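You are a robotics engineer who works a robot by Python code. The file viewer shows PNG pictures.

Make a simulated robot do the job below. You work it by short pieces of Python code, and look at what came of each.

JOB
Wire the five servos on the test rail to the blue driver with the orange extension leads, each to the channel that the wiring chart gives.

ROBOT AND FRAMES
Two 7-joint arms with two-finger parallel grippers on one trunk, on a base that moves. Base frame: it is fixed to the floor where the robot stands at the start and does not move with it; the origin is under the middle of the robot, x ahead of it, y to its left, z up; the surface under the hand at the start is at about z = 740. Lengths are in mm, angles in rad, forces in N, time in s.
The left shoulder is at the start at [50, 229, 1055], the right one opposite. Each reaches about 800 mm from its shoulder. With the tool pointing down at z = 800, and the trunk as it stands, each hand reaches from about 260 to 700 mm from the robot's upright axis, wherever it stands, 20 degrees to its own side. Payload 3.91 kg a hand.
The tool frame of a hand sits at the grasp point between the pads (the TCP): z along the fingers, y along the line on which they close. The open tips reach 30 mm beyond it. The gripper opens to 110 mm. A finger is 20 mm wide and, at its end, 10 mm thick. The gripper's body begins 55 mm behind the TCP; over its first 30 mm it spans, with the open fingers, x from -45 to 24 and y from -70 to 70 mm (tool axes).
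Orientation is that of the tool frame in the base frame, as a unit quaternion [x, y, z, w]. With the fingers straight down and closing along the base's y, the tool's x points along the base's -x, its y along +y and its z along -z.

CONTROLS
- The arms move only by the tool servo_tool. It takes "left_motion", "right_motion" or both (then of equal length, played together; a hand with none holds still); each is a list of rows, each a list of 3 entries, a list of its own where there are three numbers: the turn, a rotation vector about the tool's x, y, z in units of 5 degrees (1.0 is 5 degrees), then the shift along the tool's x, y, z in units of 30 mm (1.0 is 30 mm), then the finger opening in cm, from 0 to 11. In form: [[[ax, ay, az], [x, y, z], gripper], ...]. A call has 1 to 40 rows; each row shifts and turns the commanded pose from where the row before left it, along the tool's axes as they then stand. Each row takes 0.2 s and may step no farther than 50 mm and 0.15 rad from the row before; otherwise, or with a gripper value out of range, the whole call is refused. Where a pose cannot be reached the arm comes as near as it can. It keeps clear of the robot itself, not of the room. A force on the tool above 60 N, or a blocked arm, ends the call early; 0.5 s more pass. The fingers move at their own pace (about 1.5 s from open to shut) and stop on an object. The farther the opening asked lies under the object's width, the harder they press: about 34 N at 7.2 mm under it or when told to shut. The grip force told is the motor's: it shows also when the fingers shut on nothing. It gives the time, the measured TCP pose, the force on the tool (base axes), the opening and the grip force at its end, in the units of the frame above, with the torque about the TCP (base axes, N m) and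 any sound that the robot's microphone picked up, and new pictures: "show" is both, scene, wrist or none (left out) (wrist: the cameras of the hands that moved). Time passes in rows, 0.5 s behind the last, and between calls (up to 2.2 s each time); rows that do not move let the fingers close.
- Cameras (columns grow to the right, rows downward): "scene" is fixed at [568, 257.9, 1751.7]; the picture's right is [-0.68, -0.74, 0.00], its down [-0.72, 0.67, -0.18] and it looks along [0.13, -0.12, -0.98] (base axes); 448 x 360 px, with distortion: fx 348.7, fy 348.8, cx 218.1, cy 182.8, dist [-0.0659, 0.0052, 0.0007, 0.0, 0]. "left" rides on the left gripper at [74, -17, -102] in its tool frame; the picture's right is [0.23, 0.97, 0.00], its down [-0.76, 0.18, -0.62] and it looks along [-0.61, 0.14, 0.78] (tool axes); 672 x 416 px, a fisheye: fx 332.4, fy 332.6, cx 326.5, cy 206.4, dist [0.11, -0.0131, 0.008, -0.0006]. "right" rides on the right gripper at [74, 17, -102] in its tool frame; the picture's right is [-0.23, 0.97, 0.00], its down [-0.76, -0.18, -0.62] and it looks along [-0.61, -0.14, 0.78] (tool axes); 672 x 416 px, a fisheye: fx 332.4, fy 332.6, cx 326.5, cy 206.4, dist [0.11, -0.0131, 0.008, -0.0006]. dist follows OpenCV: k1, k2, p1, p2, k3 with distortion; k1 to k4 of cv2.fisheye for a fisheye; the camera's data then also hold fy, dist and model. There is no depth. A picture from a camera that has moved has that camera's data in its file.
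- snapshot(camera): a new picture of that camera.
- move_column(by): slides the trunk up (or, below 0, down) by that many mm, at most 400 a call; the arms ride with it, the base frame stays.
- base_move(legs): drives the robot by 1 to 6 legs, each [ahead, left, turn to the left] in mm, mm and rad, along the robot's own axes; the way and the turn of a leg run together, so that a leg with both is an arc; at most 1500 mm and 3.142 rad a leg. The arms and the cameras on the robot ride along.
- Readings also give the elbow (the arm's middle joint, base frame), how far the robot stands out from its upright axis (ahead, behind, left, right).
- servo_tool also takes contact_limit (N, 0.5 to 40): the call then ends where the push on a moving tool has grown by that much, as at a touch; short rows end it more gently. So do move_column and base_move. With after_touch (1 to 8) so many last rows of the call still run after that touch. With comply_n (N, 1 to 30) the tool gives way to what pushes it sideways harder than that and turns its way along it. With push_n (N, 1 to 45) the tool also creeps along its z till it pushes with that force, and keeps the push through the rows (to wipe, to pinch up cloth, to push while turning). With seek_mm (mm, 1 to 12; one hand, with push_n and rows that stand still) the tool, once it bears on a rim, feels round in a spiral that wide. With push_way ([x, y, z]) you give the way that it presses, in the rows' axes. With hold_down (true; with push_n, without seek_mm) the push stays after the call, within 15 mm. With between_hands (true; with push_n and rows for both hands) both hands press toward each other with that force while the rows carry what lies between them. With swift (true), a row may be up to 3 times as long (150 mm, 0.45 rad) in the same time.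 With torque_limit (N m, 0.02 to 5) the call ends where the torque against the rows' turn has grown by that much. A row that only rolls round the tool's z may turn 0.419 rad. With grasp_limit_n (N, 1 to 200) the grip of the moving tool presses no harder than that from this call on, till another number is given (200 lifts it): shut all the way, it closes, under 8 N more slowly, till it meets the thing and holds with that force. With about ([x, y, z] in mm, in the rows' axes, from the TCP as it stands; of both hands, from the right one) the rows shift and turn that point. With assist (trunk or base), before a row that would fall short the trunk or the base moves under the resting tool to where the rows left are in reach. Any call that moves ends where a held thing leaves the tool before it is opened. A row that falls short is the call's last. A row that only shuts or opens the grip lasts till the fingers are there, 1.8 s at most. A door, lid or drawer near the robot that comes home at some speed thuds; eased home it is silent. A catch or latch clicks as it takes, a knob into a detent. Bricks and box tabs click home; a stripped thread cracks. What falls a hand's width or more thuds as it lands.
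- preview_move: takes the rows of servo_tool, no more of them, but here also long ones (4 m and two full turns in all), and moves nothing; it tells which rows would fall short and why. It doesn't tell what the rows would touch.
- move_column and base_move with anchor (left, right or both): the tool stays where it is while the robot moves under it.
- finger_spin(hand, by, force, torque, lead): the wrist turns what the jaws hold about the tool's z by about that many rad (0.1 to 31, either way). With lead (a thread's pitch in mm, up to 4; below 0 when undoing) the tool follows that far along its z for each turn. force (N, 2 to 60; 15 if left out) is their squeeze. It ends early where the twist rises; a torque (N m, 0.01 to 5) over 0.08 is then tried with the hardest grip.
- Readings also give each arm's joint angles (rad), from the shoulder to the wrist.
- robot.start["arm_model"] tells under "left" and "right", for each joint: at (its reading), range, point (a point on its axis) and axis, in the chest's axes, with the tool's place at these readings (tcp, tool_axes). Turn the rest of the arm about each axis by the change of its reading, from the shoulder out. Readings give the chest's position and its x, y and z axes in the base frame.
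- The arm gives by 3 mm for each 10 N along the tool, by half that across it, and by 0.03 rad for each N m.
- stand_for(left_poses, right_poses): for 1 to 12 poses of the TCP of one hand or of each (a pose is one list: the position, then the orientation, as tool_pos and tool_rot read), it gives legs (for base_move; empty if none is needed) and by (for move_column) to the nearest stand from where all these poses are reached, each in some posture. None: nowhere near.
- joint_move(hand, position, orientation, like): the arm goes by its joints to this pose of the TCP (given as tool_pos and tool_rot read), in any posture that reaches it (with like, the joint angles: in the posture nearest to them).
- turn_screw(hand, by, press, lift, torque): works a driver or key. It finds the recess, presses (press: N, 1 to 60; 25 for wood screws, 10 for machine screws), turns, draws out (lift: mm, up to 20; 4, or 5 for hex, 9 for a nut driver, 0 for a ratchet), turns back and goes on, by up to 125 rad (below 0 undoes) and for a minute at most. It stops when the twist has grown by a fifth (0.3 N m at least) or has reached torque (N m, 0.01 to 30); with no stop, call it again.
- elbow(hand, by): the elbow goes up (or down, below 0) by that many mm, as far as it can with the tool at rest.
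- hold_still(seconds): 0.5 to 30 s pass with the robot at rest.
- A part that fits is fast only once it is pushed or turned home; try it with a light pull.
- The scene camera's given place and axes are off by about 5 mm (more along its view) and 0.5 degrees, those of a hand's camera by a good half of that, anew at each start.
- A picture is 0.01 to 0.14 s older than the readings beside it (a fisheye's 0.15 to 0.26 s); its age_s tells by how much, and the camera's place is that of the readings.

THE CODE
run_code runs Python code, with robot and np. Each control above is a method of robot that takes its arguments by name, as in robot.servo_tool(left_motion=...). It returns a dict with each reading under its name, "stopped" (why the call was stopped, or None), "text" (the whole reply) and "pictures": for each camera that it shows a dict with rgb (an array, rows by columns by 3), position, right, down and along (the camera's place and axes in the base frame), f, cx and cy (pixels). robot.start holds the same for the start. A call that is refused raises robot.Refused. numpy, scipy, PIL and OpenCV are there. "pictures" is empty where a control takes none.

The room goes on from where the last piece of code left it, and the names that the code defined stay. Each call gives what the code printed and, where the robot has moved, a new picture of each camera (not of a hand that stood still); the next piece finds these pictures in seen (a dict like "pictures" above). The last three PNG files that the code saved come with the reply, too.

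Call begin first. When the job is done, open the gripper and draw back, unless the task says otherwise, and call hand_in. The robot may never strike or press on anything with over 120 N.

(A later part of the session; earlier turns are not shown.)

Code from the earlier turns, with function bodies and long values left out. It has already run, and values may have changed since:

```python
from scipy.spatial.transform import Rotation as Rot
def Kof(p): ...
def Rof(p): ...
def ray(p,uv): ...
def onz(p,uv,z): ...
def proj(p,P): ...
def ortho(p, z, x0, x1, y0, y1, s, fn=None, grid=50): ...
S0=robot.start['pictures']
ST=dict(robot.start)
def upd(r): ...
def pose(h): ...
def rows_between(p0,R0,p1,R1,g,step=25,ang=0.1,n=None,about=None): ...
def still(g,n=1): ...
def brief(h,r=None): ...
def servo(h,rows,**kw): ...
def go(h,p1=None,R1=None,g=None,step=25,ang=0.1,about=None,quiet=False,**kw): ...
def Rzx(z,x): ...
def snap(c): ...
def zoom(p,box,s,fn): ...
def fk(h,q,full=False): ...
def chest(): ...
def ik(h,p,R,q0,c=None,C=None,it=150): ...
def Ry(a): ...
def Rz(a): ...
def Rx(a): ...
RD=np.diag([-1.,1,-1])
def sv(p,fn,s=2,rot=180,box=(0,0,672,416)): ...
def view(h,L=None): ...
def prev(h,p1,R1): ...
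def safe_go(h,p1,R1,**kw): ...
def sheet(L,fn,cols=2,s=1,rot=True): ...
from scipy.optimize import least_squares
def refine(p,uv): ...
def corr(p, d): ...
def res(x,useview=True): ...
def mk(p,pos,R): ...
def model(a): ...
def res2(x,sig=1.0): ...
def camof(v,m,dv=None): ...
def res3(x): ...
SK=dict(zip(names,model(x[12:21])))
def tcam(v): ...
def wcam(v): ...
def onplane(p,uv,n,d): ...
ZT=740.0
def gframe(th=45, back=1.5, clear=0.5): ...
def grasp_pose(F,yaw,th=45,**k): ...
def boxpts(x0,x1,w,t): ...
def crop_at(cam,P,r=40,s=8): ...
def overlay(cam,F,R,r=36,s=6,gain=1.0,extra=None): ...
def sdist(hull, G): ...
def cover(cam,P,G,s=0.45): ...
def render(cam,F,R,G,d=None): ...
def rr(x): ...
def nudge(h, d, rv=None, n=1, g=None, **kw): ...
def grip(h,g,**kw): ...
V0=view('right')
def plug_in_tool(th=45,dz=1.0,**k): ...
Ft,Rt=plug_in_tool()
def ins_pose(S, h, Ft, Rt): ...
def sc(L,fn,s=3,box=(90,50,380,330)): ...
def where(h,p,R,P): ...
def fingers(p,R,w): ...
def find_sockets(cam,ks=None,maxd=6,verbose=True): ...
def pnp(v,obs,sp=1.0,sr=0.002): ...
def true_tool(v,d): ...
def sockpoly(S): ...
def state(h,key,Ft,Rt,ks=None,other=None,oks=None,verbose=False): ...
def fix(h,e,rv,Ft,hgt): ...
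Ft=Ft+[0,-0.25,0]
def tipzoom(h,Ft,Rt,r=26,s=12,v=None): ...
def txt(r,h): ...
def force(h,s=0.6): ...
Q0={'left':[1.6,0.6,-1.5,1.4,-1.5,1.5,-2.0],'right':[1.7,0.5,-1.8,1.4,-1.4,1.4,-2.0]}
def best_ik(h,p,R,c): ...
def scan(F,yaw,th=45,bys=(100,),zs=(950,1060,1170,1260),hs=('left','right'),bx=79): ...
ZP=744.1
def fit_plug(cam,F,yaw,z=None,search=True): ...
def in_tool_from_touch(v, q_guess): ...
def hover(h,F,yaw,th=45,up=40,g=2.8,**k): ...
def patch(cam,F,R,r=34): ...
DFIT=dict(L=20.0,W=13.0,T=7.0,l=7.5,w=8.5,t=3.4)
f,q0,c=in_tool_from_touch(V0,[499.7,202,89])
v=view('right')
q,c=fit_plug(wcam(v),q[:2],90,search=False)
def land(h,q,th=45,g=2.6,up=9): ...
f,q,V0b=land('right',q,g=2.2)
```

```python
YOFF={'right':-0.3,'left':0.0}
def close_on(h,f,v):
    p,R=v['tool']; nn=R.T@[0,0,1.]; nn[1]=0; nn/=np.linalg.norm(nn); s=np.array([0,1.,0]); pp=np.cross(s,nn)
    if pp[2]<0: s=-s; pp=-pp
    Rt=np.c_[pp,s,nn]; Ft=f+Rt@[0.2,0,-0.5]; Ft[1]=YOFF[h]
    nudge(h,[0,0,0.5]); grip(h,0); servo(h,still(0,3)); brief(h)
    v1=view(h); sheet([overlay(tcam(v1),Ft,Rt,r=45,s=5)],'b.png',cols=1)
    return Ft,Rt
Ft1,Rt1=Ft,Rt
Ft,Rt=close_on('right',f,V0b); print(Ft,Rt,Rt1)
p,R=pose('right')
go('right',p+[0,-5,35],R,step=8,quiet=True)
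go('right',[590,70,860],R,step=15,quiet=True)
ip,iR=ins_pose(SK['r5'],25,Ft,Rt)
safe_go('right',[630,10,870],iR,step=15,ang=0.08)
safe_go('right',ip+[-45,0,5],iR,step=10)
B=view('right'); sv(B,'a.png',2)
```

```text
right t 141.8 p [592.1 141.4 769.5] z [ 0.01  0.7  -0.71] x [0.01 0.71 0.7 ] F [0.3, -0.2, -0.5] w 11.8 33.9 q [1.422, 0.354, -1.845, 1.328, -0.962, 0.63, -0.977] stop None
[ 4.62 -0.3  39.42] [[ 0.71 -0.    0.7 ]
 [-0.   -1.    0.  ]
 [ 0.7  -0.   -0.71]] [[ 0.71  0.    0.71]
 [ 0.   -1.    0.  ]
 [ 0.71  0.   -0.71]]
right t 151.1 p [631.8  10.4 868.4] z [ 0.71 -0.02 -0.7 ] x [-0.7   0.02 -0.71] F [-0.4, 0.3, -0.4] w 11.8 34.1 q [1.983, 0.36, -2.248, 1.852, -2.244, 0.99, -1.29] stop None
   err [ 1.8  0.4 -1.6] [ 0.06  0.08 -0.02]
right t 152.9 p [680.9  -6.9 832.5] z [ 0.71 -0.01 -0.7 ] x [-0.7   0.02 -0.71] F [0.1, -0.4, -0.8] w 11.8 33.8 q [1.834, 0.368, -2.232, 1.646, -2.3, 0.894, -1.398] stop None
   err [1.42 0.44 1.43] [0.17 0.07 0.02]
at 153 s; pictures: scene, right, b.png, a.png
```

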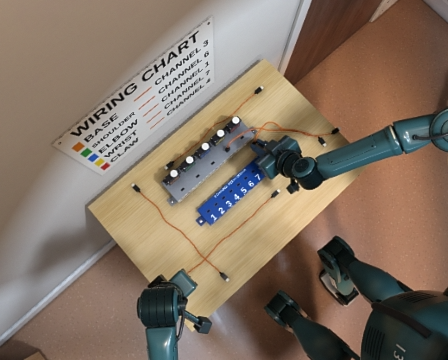

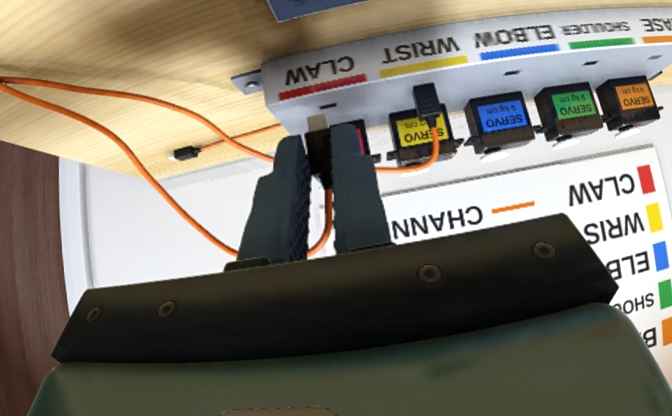

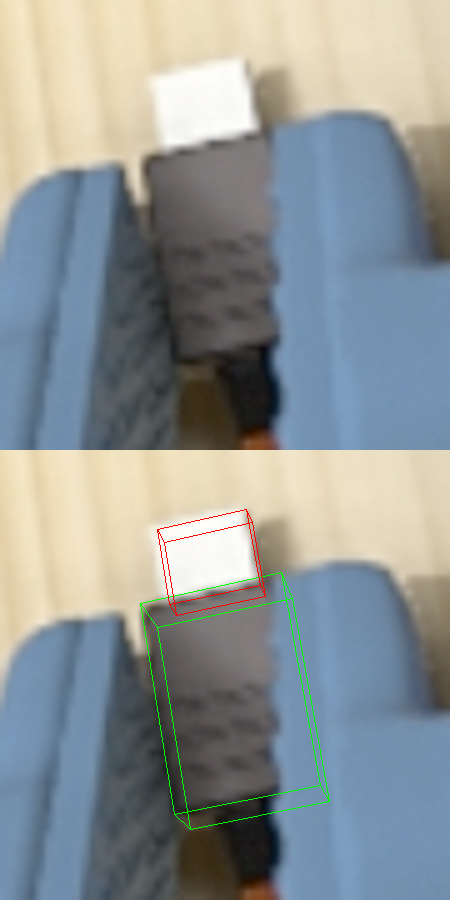

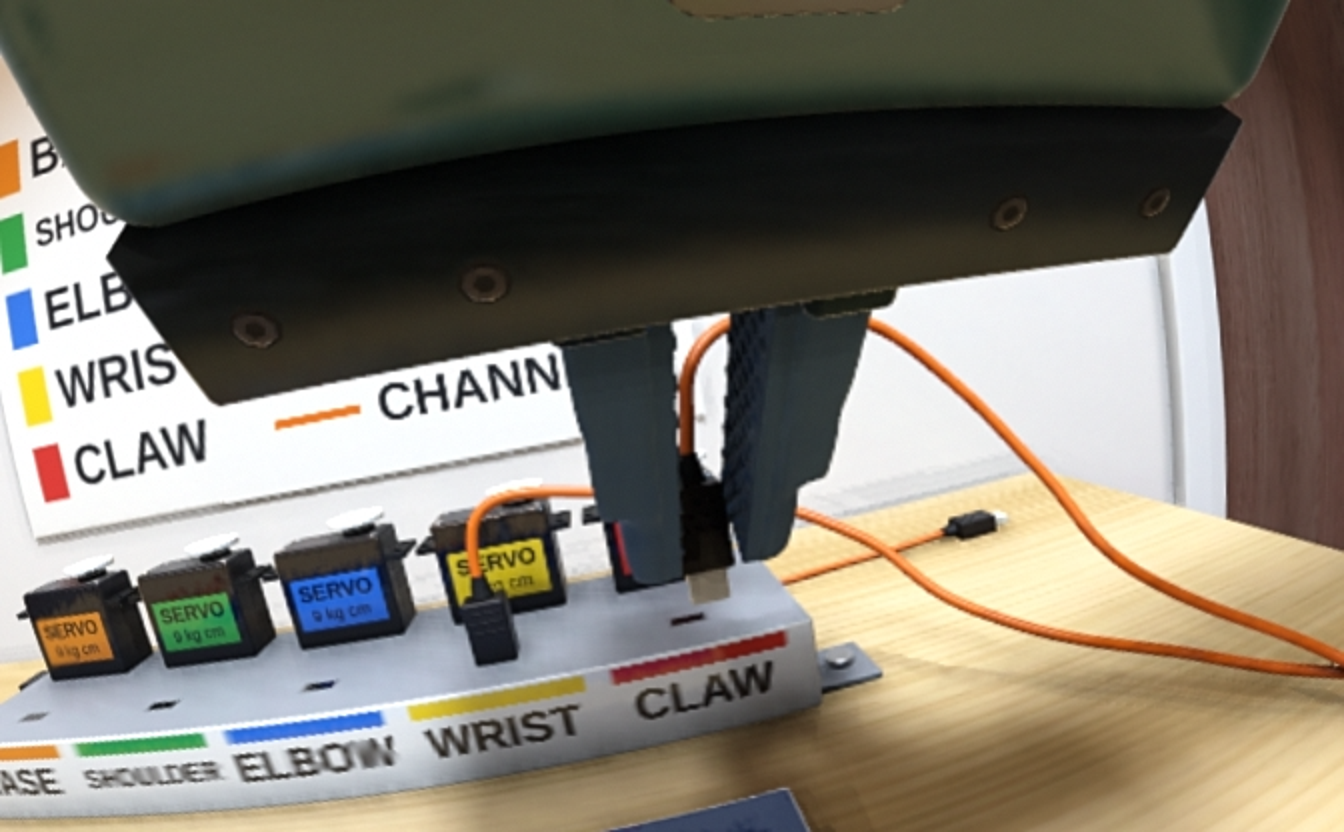

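```python
ip,iR=ins_pose(SK['r5'],14,Ft,Rt)
go('right',ip+[-35,0,0],iR,step=6,quiet=True)
go('right',ip,iR,step=4,contact_limit=5)
e,rv=state('right','r5',Ft,Rt,ks=['r1','r2','r3','r5'],verbose=True)
```

```text
right t 156.9 p [725.   -5.5 814.7] z [ 0.71 -0.02 -0.7 ] x [-0.7   0.01 -0.71] F [0.9, -0.2, -0.3] w 11.8 33.7 q [1.735, 0.316, -2.18, 1.414, -2.248, 0.827, -1.552] stop None
   err [ 0.52  1.84 -0.37] [-0.4   0.08 -0.09]
r2 [639.65  56.59] [ 2.71 -1.69] 0.96 True
r3 [547.83  65.25] [ 3.51 -2.18] 0.9 True
r5 [311.32 105.52] [ 3.8  -2.69] 0.84 True
pnp [ 0.35 -2.05  0.75] [-0.01 -0.    0.01] rms 0.03861590412596236
['r2', 'r3', 'r5'] tip-socket [ 0.82 -0.54  6.75] turn needed [ 0.37 -0.08  0.19]
at 157 s; pictures: scene, right, a.png
```

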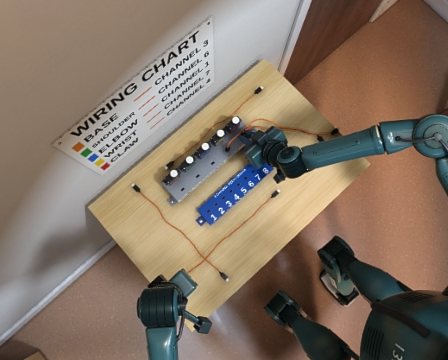

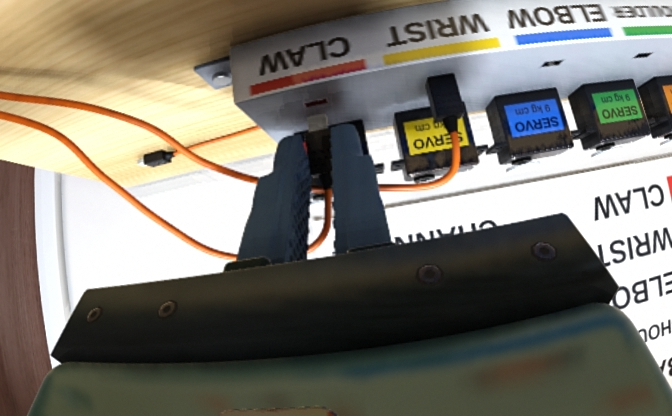

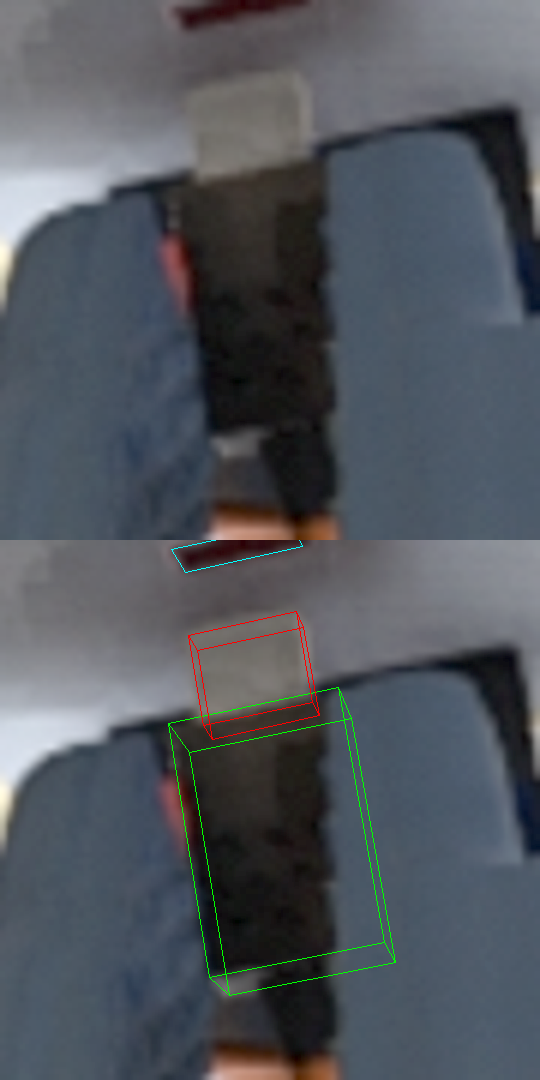

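```python
fix('right',e+[0,0.1,0],rv,Ft,2.0)
e,rv=state('right','r5',Ft,Rt,ks=['r2','r3','r5']); z0=tipzoom('right',Ft,Rt)
if np.hypot(e[0],e[1]+0.1)>0.35: nudge('right',[-e[0],-e[1]-0.1,0])
z1=tipzoom('right',Ft,Rt)
p0,_=pose('right'); r=nudge('right',[0,0,-9],n=14,contact_limit=5); print(pose('right')[0]-p0)
z2=tipzoom('right',Ft,Rt); e,rv=state('right','r5',Ft,Rt,ks=['r2','r3']); sheet([z0,z1,z2],'a.png',cols=3,s=0.7)
```

```text
pnp [ 1.15 -1.63 -0.3 ] [-0.16 -0.   -0.11] rms 0.19393106691908477
['r2', 'r3', 'r5'] tip-socket [-0.78 -0.06  2.5 ] turn needed [-0.31 -0.07  0.21]
STOPPED stopped in row 11 (right hand): the force on the tool changed by as much as was asked; the commanded pose now lies on the row's line, as far along as the tool got
[ 0.8  1.  -4. ]
pnp [ 1.02 -0.86 -0.88] [-0.04 -0.   -0.02] rms 0.026182429875946774
['r2', 'r3'] tip-socket [ 1.42  1.02 -2.53] turn needed [-0.32 -0.18  0.17]
at 164 s; pictures: scene, right, a.png
```

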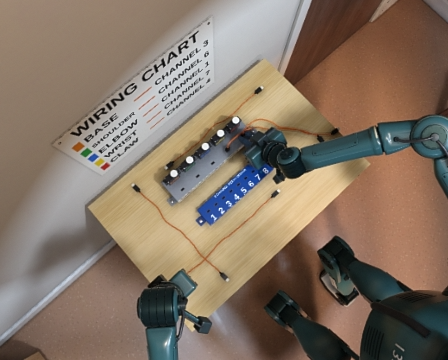

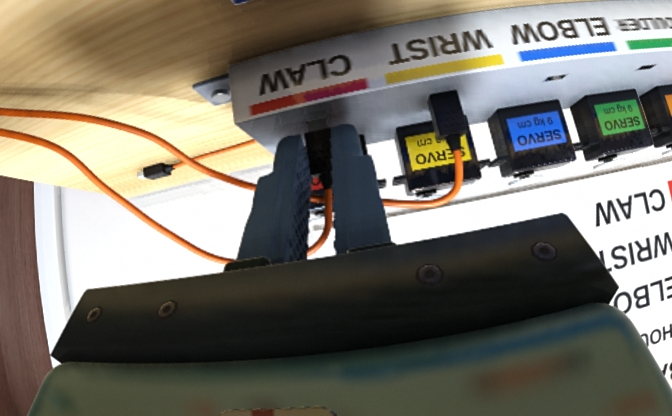

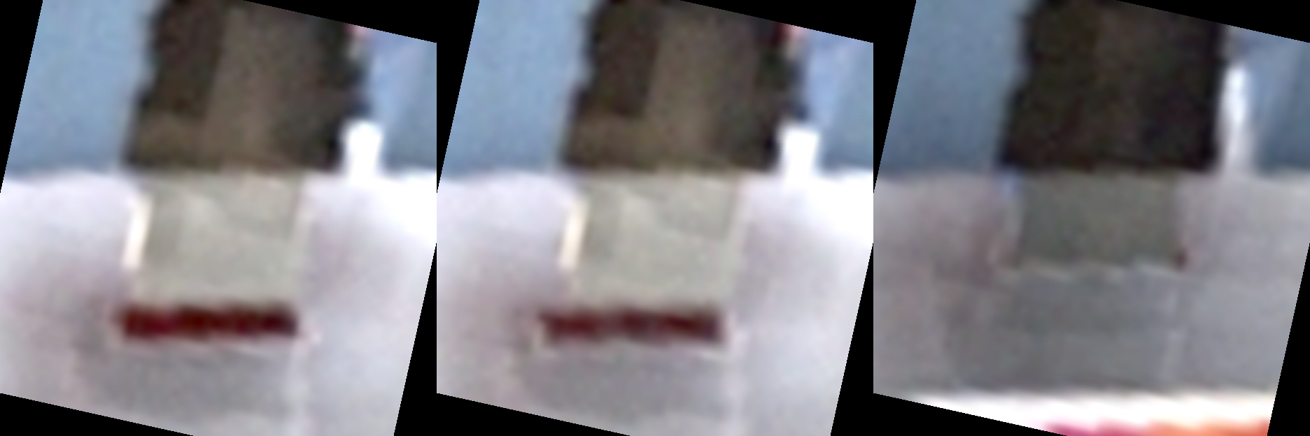

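```python
def push_home(h,Rt,n=14):
    p0,_=pose(h); r=servo(h,still(0,10),push_n=n,push_way=Rt[:,0].tolist()); txt(r,h); print('sank',pose(h)[0]-p0,'F',ST[h+'_force'])
    return 'snap' in r['text'] or 'click' in r['text']
def ease(h,pull=-1.5):
    p0,_=pose(h)
    for i in range(12):
        F=force(h)
        if F[2]<pull: break
        nudge(h,[0,0,float(np.clip((F[2]-pull+0.7)/1.6,0.8,4))])
    print('pull',F,'rose',pose(h)[0]-p0)
    return F
def let_go(h,g=2.4,back=45):
    nudge(h,[0,0,-1.2]); grip(h,g); print(force(h))
    p,R=pose(h); go(h,p-R[:,2]*back,R,step=8,quiet=True)
ok=push_home('right',Rt); z0=tipzoom('right',Ft,Rt)
if ok:
    ease('right'); z1=tipzoom('right',Ft,Rt); sheet([z0,z1],'b.png',s=0.7)
    let_go('right'); B=view('right'); sv(B,'a.png',2)
```

```text
heard: snap
sank [-1.2 -0.2 -7.4] F [-1.6, -1.4, 14.3]
pull [ 3.6  1.4 -1.7] rose [ 1.  -0.1  1.8]
[-0.2 -0.2 -0.3]
at 175 s; pictures: scene, right, b.png, a.png
```

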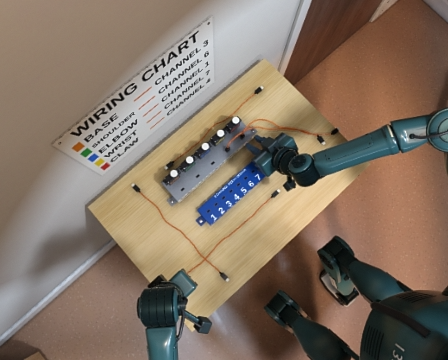

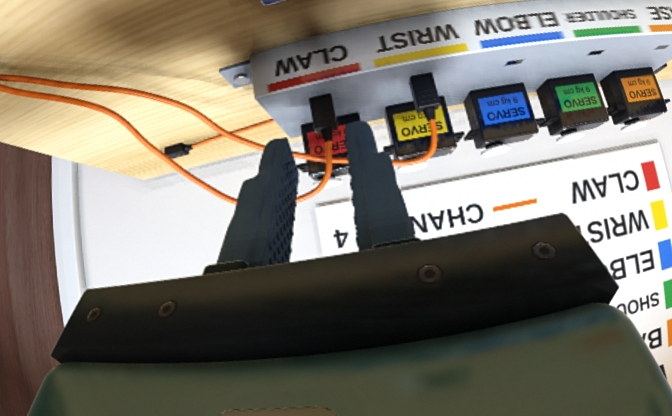

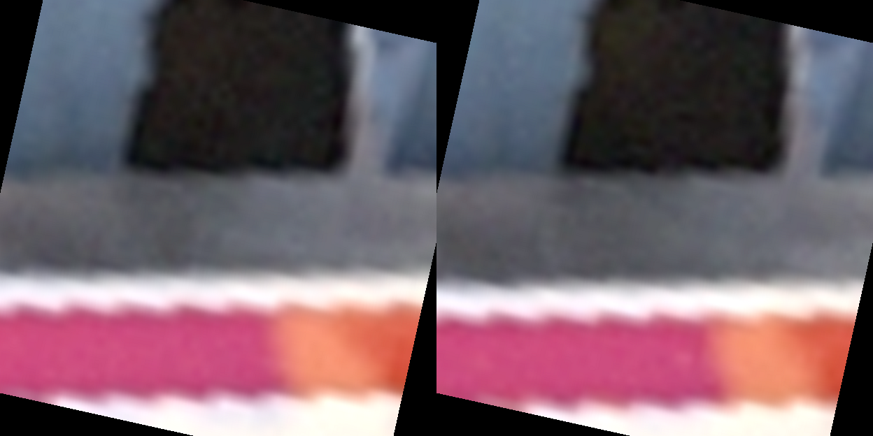

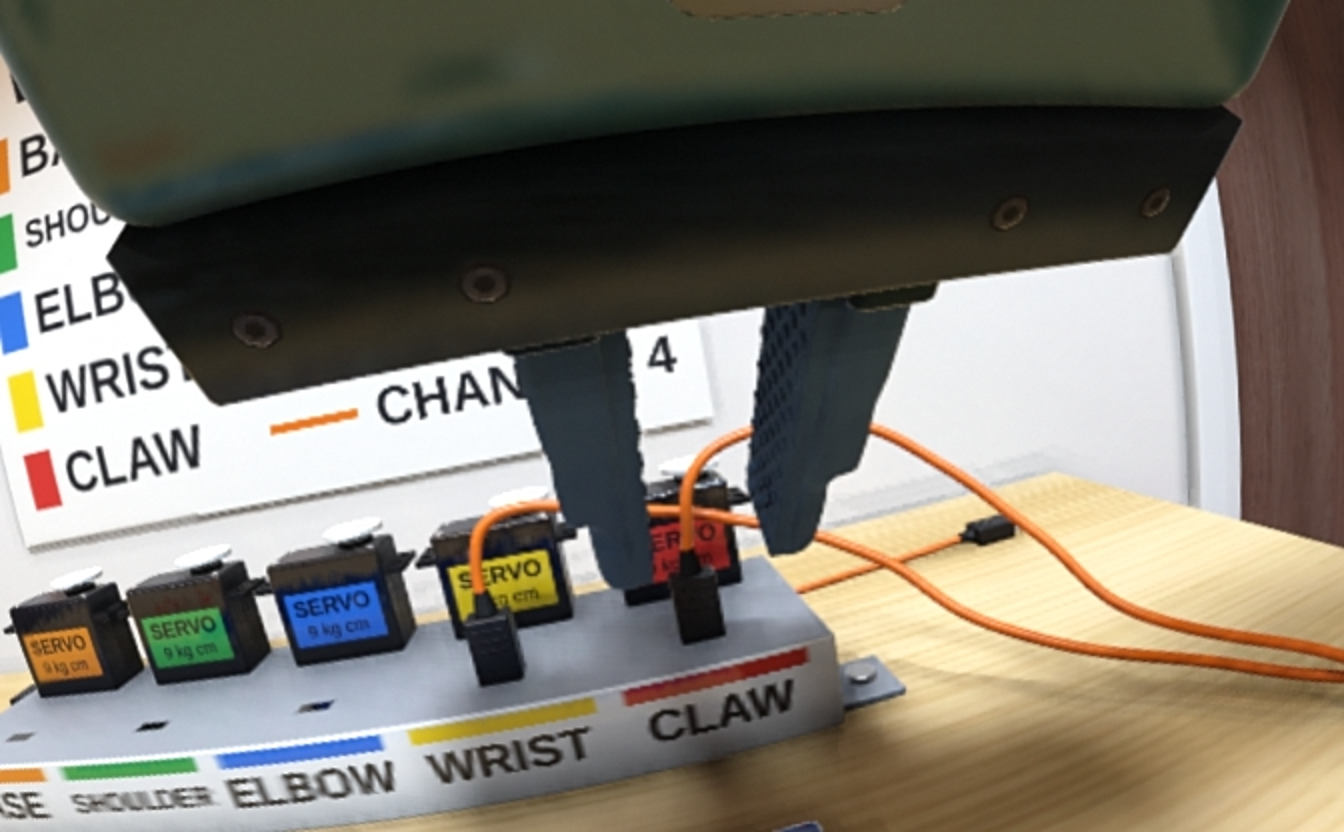

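```python
p,R=pose('right'); go('right',p+[-50,0,70],R,step=15,quiet=True)
safe_go('right',[640,-110,900],Ry(10)@RD,g=11)
B=view('right')
ortho(wcam(B),744,480,830,-280,100,3,'b.png'); sv(B,'a.png',2)
```

```text
right t 178.7 p [ 640.6 -110.6  901. ] z [-0.18 -0.   -0.98] x [-0.98 -0.    0.18] F [-0.6, 1.1, 1.1] w 110.3 0.0 q [1.834, 0.447, -1.983, 1.061, -1.127, 1.59, -2.608] stop None
   err [ 0.6 -0.6  1. ] [-0.1   0.21  0.12]
at 179 s; pictures: scene, right, b.png, a.png
```

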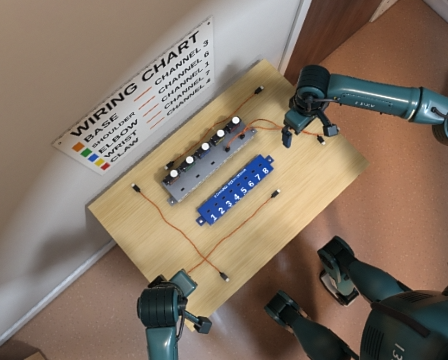

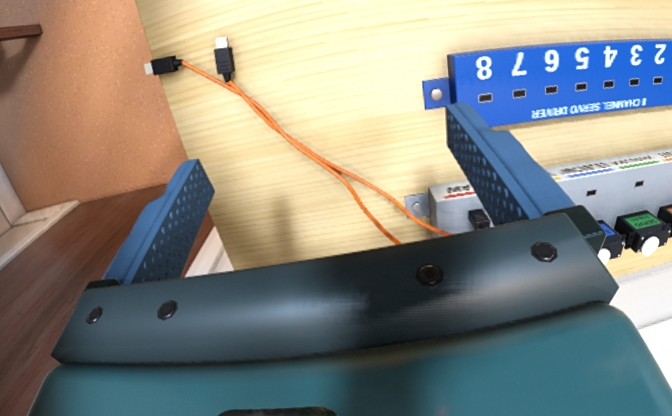

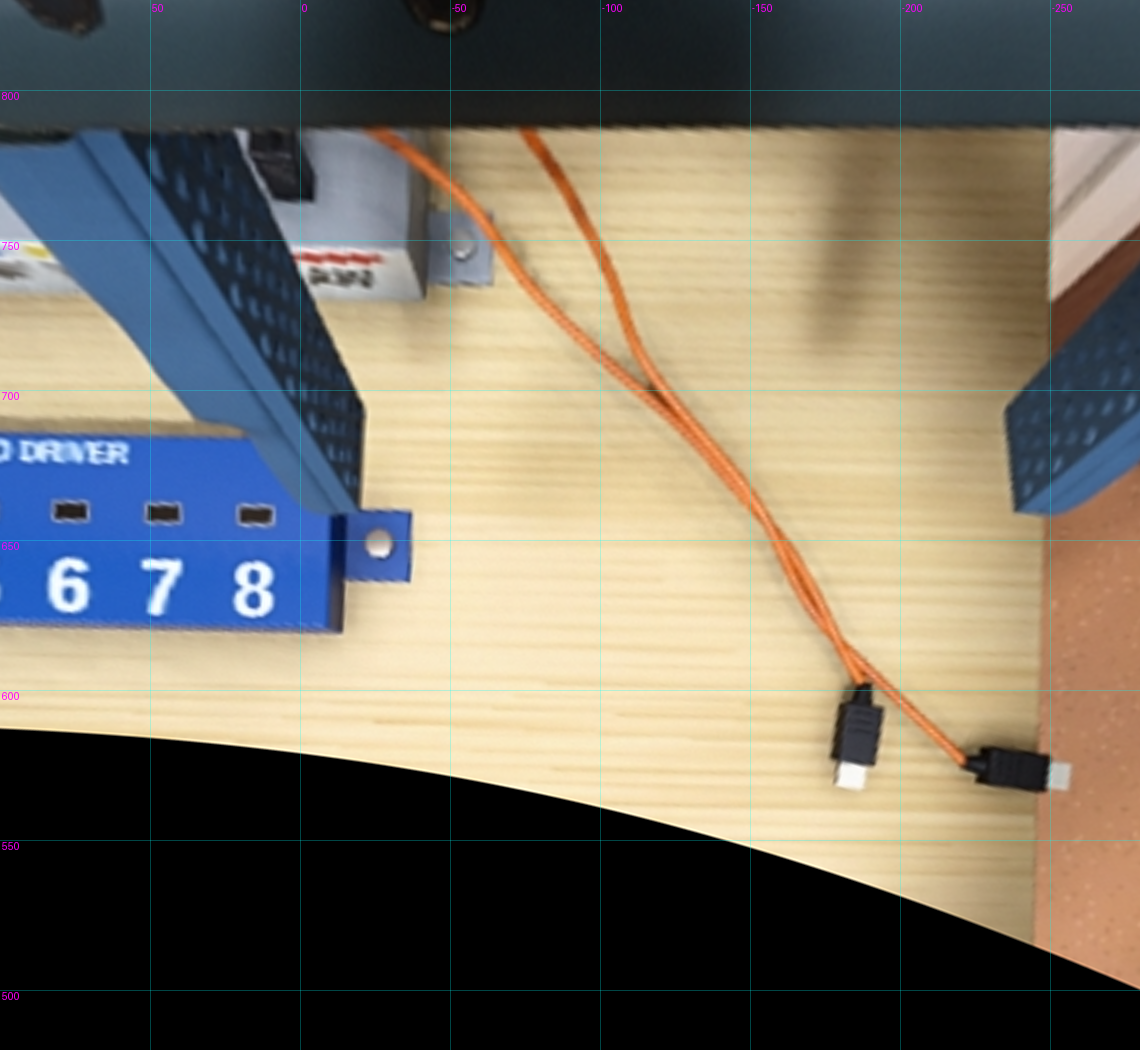

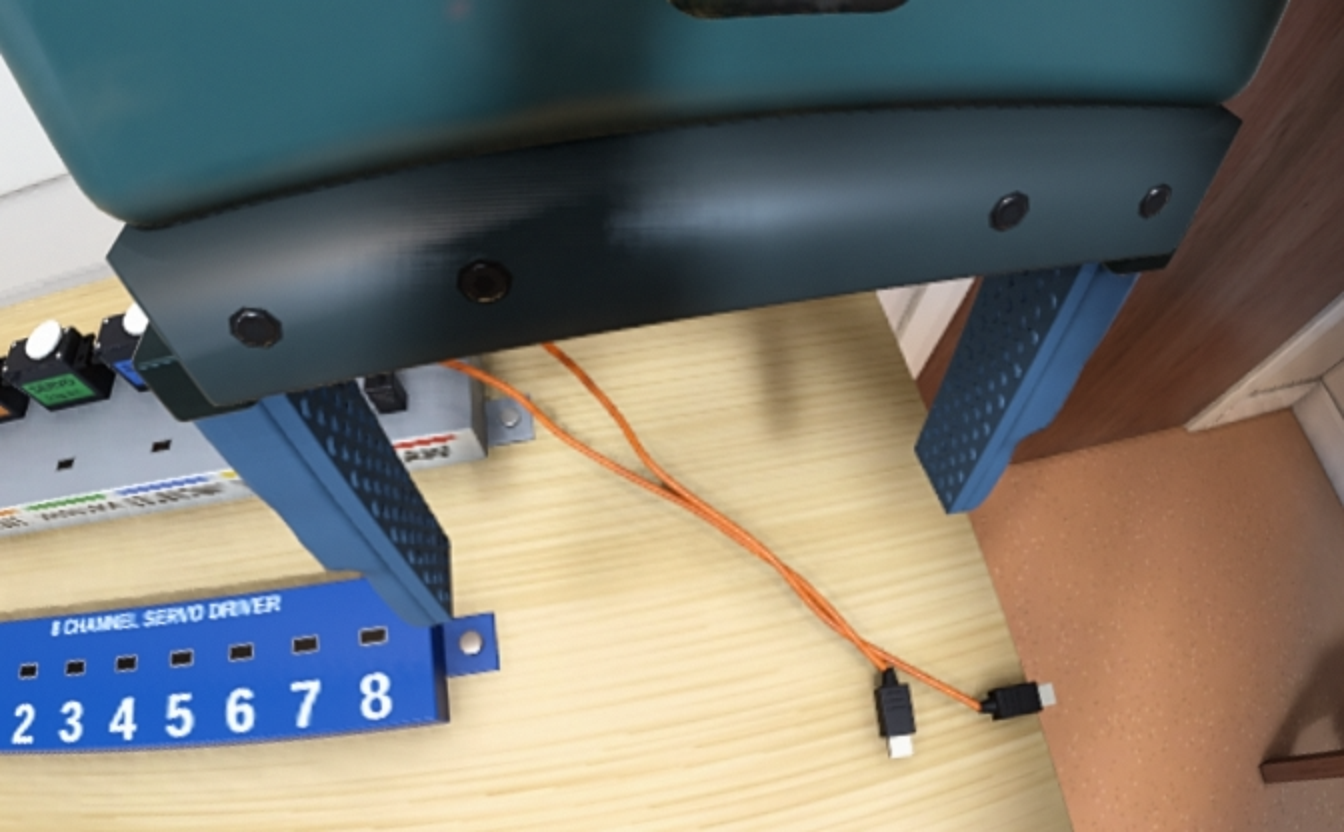

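```python
qA,c=fit_plug(wcam(B),[575,-184],172); qB,c2=fit_plug(wcam(B),[573,-249],-95); print(qA,c,qB,c2)
for th in(45,38):
    print(th); scan(qA[:2],qA[2],th=th,bys=(100,200),hs=('right',),zs=(1060,1120,1170,1220))
safe_go('right',[640,-170,815],Ry(15)@RD)
B=view('right'); sv(B,'a.png',3,box=(150,0,600,270))
```

```text
[ 575.49 -184.08  171.34] 13.180472391454565 [ 572.33 -247.5   -97.79] 12.699132770316641
45
38
   right 100 1060 [ 1.34  0.23 -1.64  0.21 -1.41  1.99 -3.  ] 0.0
right t 180.6 p [ 638.8 -171.8  816.4] z [-0.27  0.   -0.96] x [-0.96  0.    0.27] F [-0.2, 0.5, 0.5] w 110.3 0.2 q [1.667, 0.483, -2.039, 0.918, -1.14, 1.545, -2.791] stop None
   err [-1.2 -1.8  1.4] [0.  0.4 0. ]
at 181 s; pictures: scene, right, a.png
```

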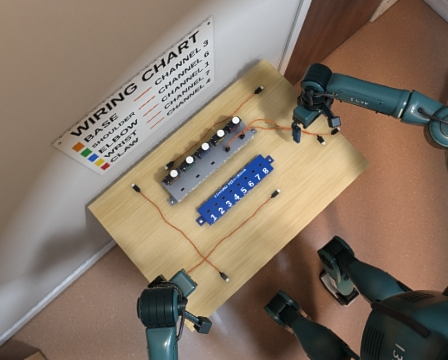

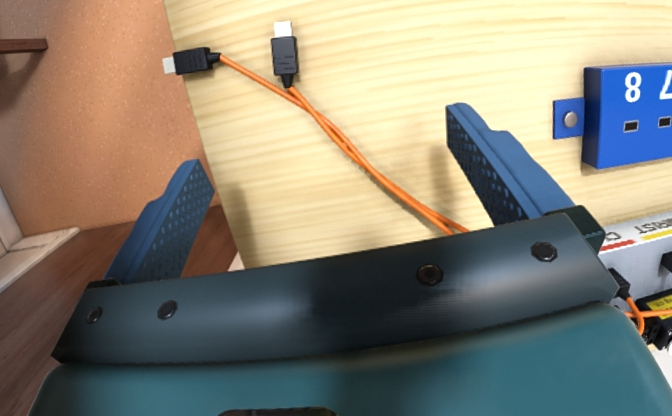

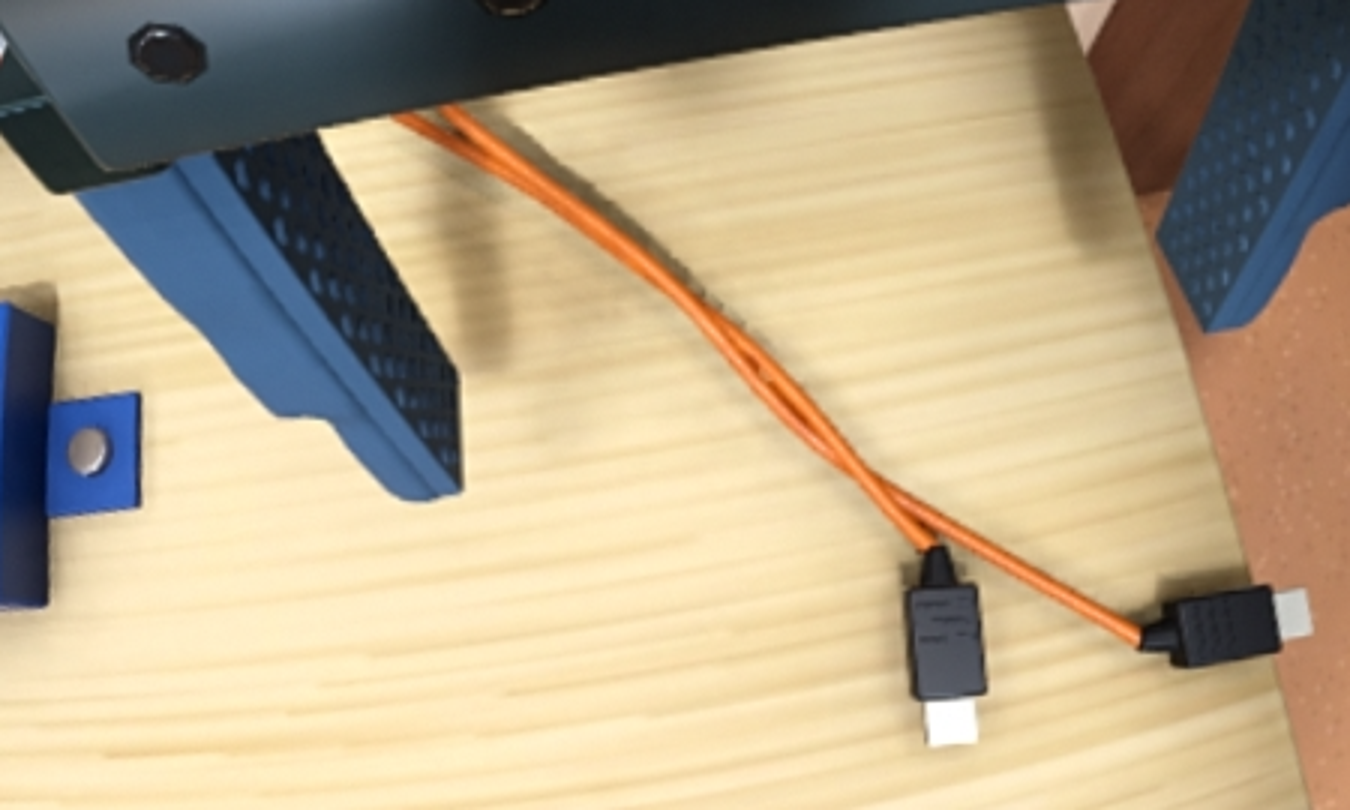

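```python
C=snap('scene')
print(onz(C,[(318,266),(352,303),(322,250)],60))
print(onz(S0['left'],[(375,38),(170,0),(437,115)],0))
gp,gR=grasp_pose([832,-172],-90)
print(robot.stand_for(left_poses=[list(gp)+list(Rot.from_matrix(gR).as_quat())])['text'])
safe_go('right',[560,-200,900],Ry(15)@RD,quiet=True)
safe_go('left',[420,200,930],Ry(55)@RD,g=11)
A=view('left'); sv(A,'a.png',2)
```

```text
[[179.62 -31.74  60.  ]
 [-52.68 -28.95  60.  ]
 [219.47 -99.31  60.  ]]
[[ 475.46  439.66    0.  ]
 [ 480.26 -212.92    0.  ]
 [ 670.89  734.09    0.  ]]
legs: [[150.0, -75.0, 0.0], [0.0, 0.0, -0.524]]
by: -100.0
left t 184.9 p [419.6 198.5 930.8] z [-0.82 -0.   -0.57] x [-0.57  0.01  0.82] F [0.3, -0.3, -0.7] w 110.1 0.2 q [1.705, 0.457, -1.803, 1.543, -0.597, 1.874, -2.026] stop None
   err [-0.4 -1.5  0.8] [-0.36  0.03 -0.2 ]
at 185 s; pictures: scene, right, left, a.png
```

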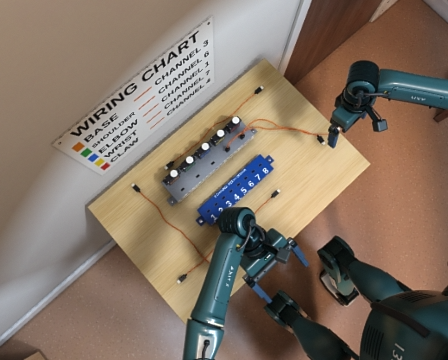

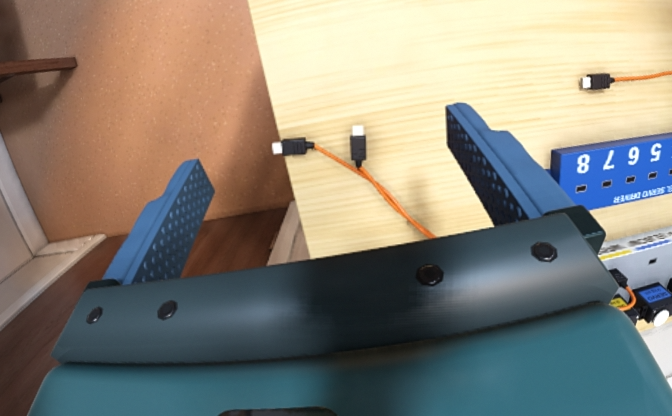

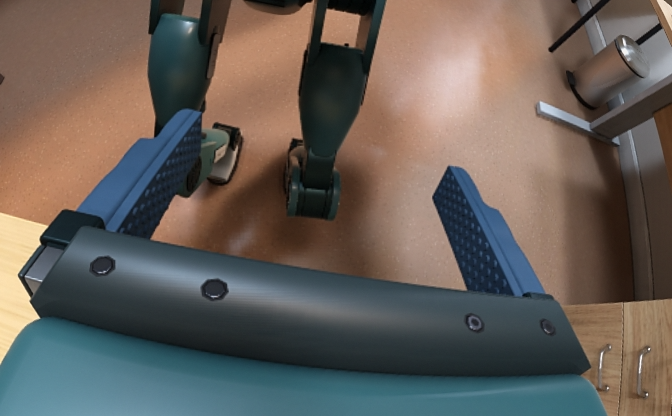

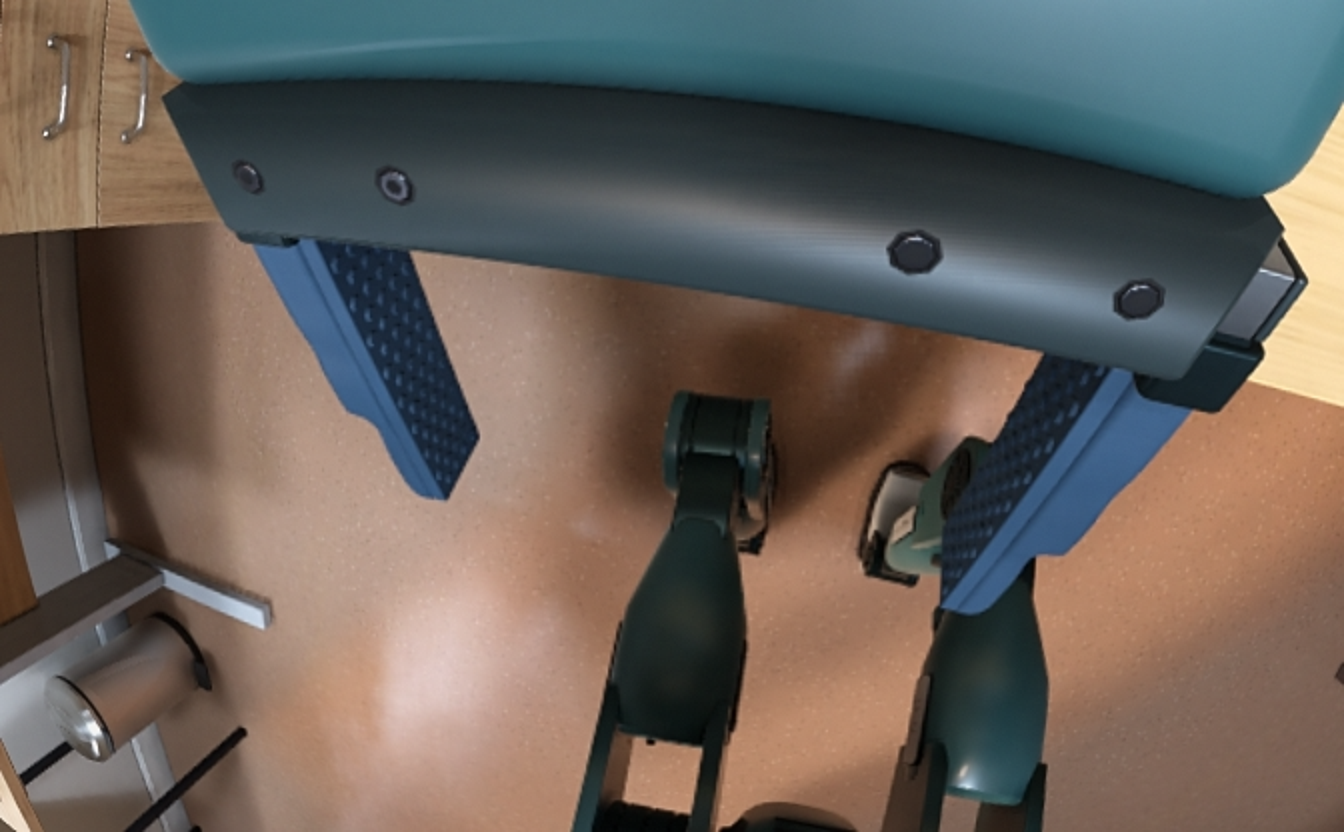

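```python
safe_go('left',[430,420,960],RD,quiet=True)
safe_go('right',[500,-170,930],RD,quiet=True)
r=upd(robot.base_move(legs=[[110,-35,0]],contact_limit=15)); print(r['stopped'],ST['robot x, y, heading'],ST['chest position'])
def vgrasp(F,yaw,flip=False,back=10):
    W=Rz(yaw); c=np.array([F[0],F[1],ZT+30.6])-back*W[:,0]
    return c,Rzx([0,0,-1],W[:,0]*(-1 if flip else 1))
gp,gR=vgrasp(qA[:2],qA[2],flip=True)
safe_go('right',[590,-180,900],Rz(-95)@RD,g=2.2,quiet=True)
safe_go('right',gp+[0,0,30],gR)
v=view('right'); qA,c=fit_plug(wcam(v),qA[:2],qA[2]); print(qA,c)
sheet([overlay(wcam(v),[qA[0],qA[1],ZP],Rz(qA[2]),r=45,s=5)],'a.png',cols=1)
```

```text
None [188.2, 65.5, 0.002] [188.4, 65.4, 1055.8]
right t 199.3 p [ 585.4 -187.1  800.8] z [-0.  0. -1.] x [ 0.99 -0.15 -0.  ] F [-0.5, 0.3, -0.1] w 22.2 0.1 q [1.862, 0.991, -2.138, 2.042, -1.567, 1.215, 1.154] stop None
   err [ 0.03 -1.52  0.2 ] [0.02 0.23 0.17]
[ 578.71 -182.16  169.03] 571.3696712355966
at 200 s; pictures: scene, right, left, a.png
```

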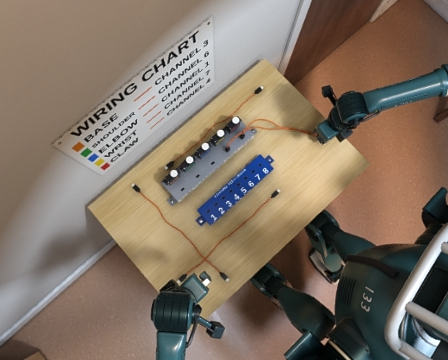

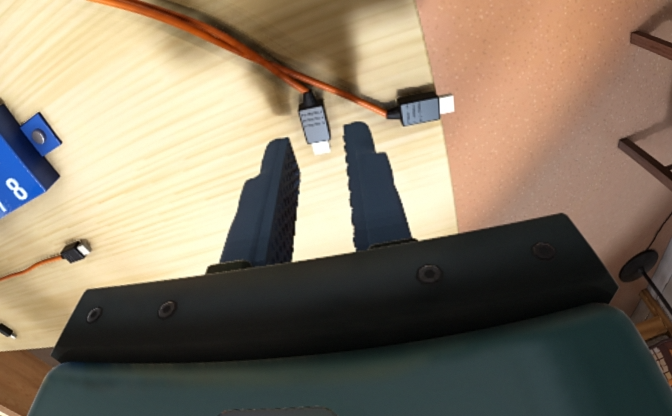

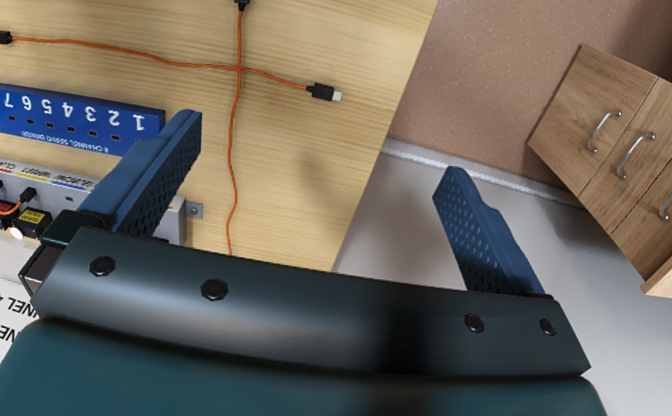

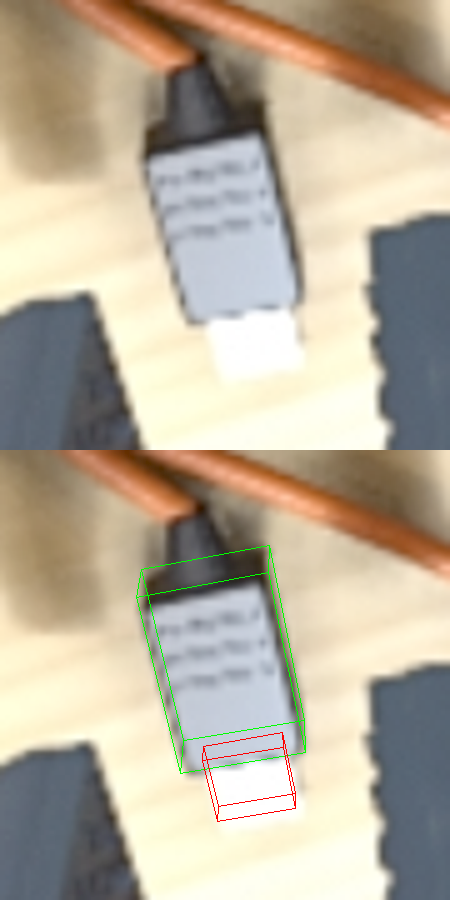

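```python
gp,gR=vgrasp([576.5,-183.3],171,flip=True,back=1.0)
go('right',gp+[0,0,10],gR,g=1.9,step=6,quiet=True)
go('right',gp+[0,0,3],gR,step=2,quiet=True,contact_limit=3)
nudge('right',[0,0,-6],n=8,contact_limit=2.5); brief('right')
v0=view('right')
nudge('right',[0,0,0.8]); grip('right',0); servo('right',still(0,2)); brief('right')
p,R=pose('right'); go('right',p+[8,-2,22],R,step=5)
v1=view('right'); sheet([v0,v1],'a.png')
```

```text
STOPPED stopped in row 7 (right hand): the force on the tool changed by as much as was asked; the commanded pose now lies on the row's line, as far along as the tool got
right t 204.2 p [ 578.8 -183.6  770.5] z [ 0. -0. -1.] x [ 0.99 -0.15  0.  ] F [-0.7, 1.3, -0.2] w 19.3 0.1 q [1.792, 0.976, -2.162, 2.044, -1.651, 1.155, 1.204] stop stopped in row 7 (right hand): the force on the tool changed by as much as was asked; the commanded pose now lies on the row's line, as far along as the tool got
right t 206.4 p [ 579.  -183.7  770.9] z [ 0.   -0.01 -1.  ] x [ 0.99 -0.15  0.  ] F [0.8, 0.3, 0.4] w 11.8 34.4 q [1.792, 0.974, -2.161, 2.042, -1.651, 1.157, 1.204] stop None
right t 207.7 p [ 586.2 -187.8  792.6] z [ 0.   -0.01 -1.  ] x [ 0.99 -0.15  0.  ] F [0.3, -0.1, 0.3] w 11.8 34.2 q [1.833, 0.99, -2.131, 2.035, -1.597, 1.208, 1.166] stop None
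   err [-0.8 -2.1 -0.3] [0. 0. 0.]
at 208 s; pictures: scene, right, a.png
```

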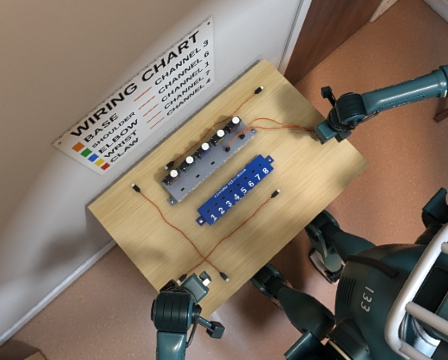

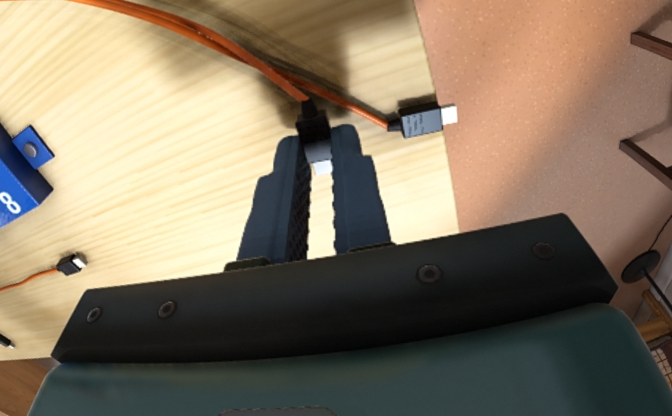

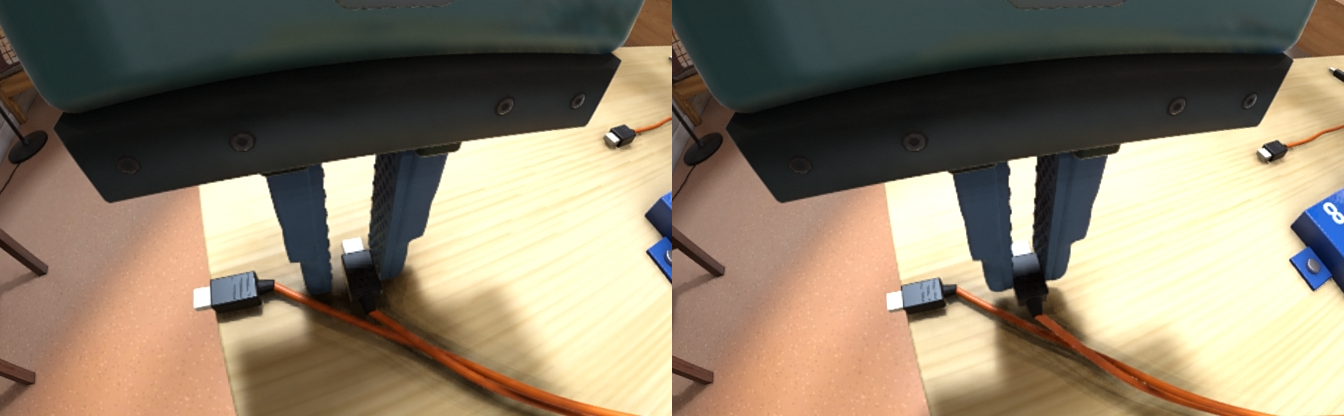

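```python
gp2,gR2=vgrasp([660,-224],-105,flip=True,back=1.0)
safe_go('right',[620,-212,796],Rz(45)@pose('right')[1],step=6,ang=0.06,quiet=True)
safe_go('right',gp2+[0,0,8],gR2,step=6,ang=0.06)
v0=view('right'); C=snap('scene'); sv(v0,'a.png',2,rot=0)
```

```text
right t 214.0 p [ 660.8 -223.5  778. ] z [ 0.  0. -1.] x [0.26 0.97 0.  ] F [-0.2, -0.1, 0.3] w 11.8 34.2 q [1.756, 0.908, -2.096, 1.691, -1.494, 1.18, -0.572] stop None
   err [ 0.54 -0.47 -0.6 ] [ 0.07 -0.09  0.14]
at 215 s; pictures: scene, right, a.png
```

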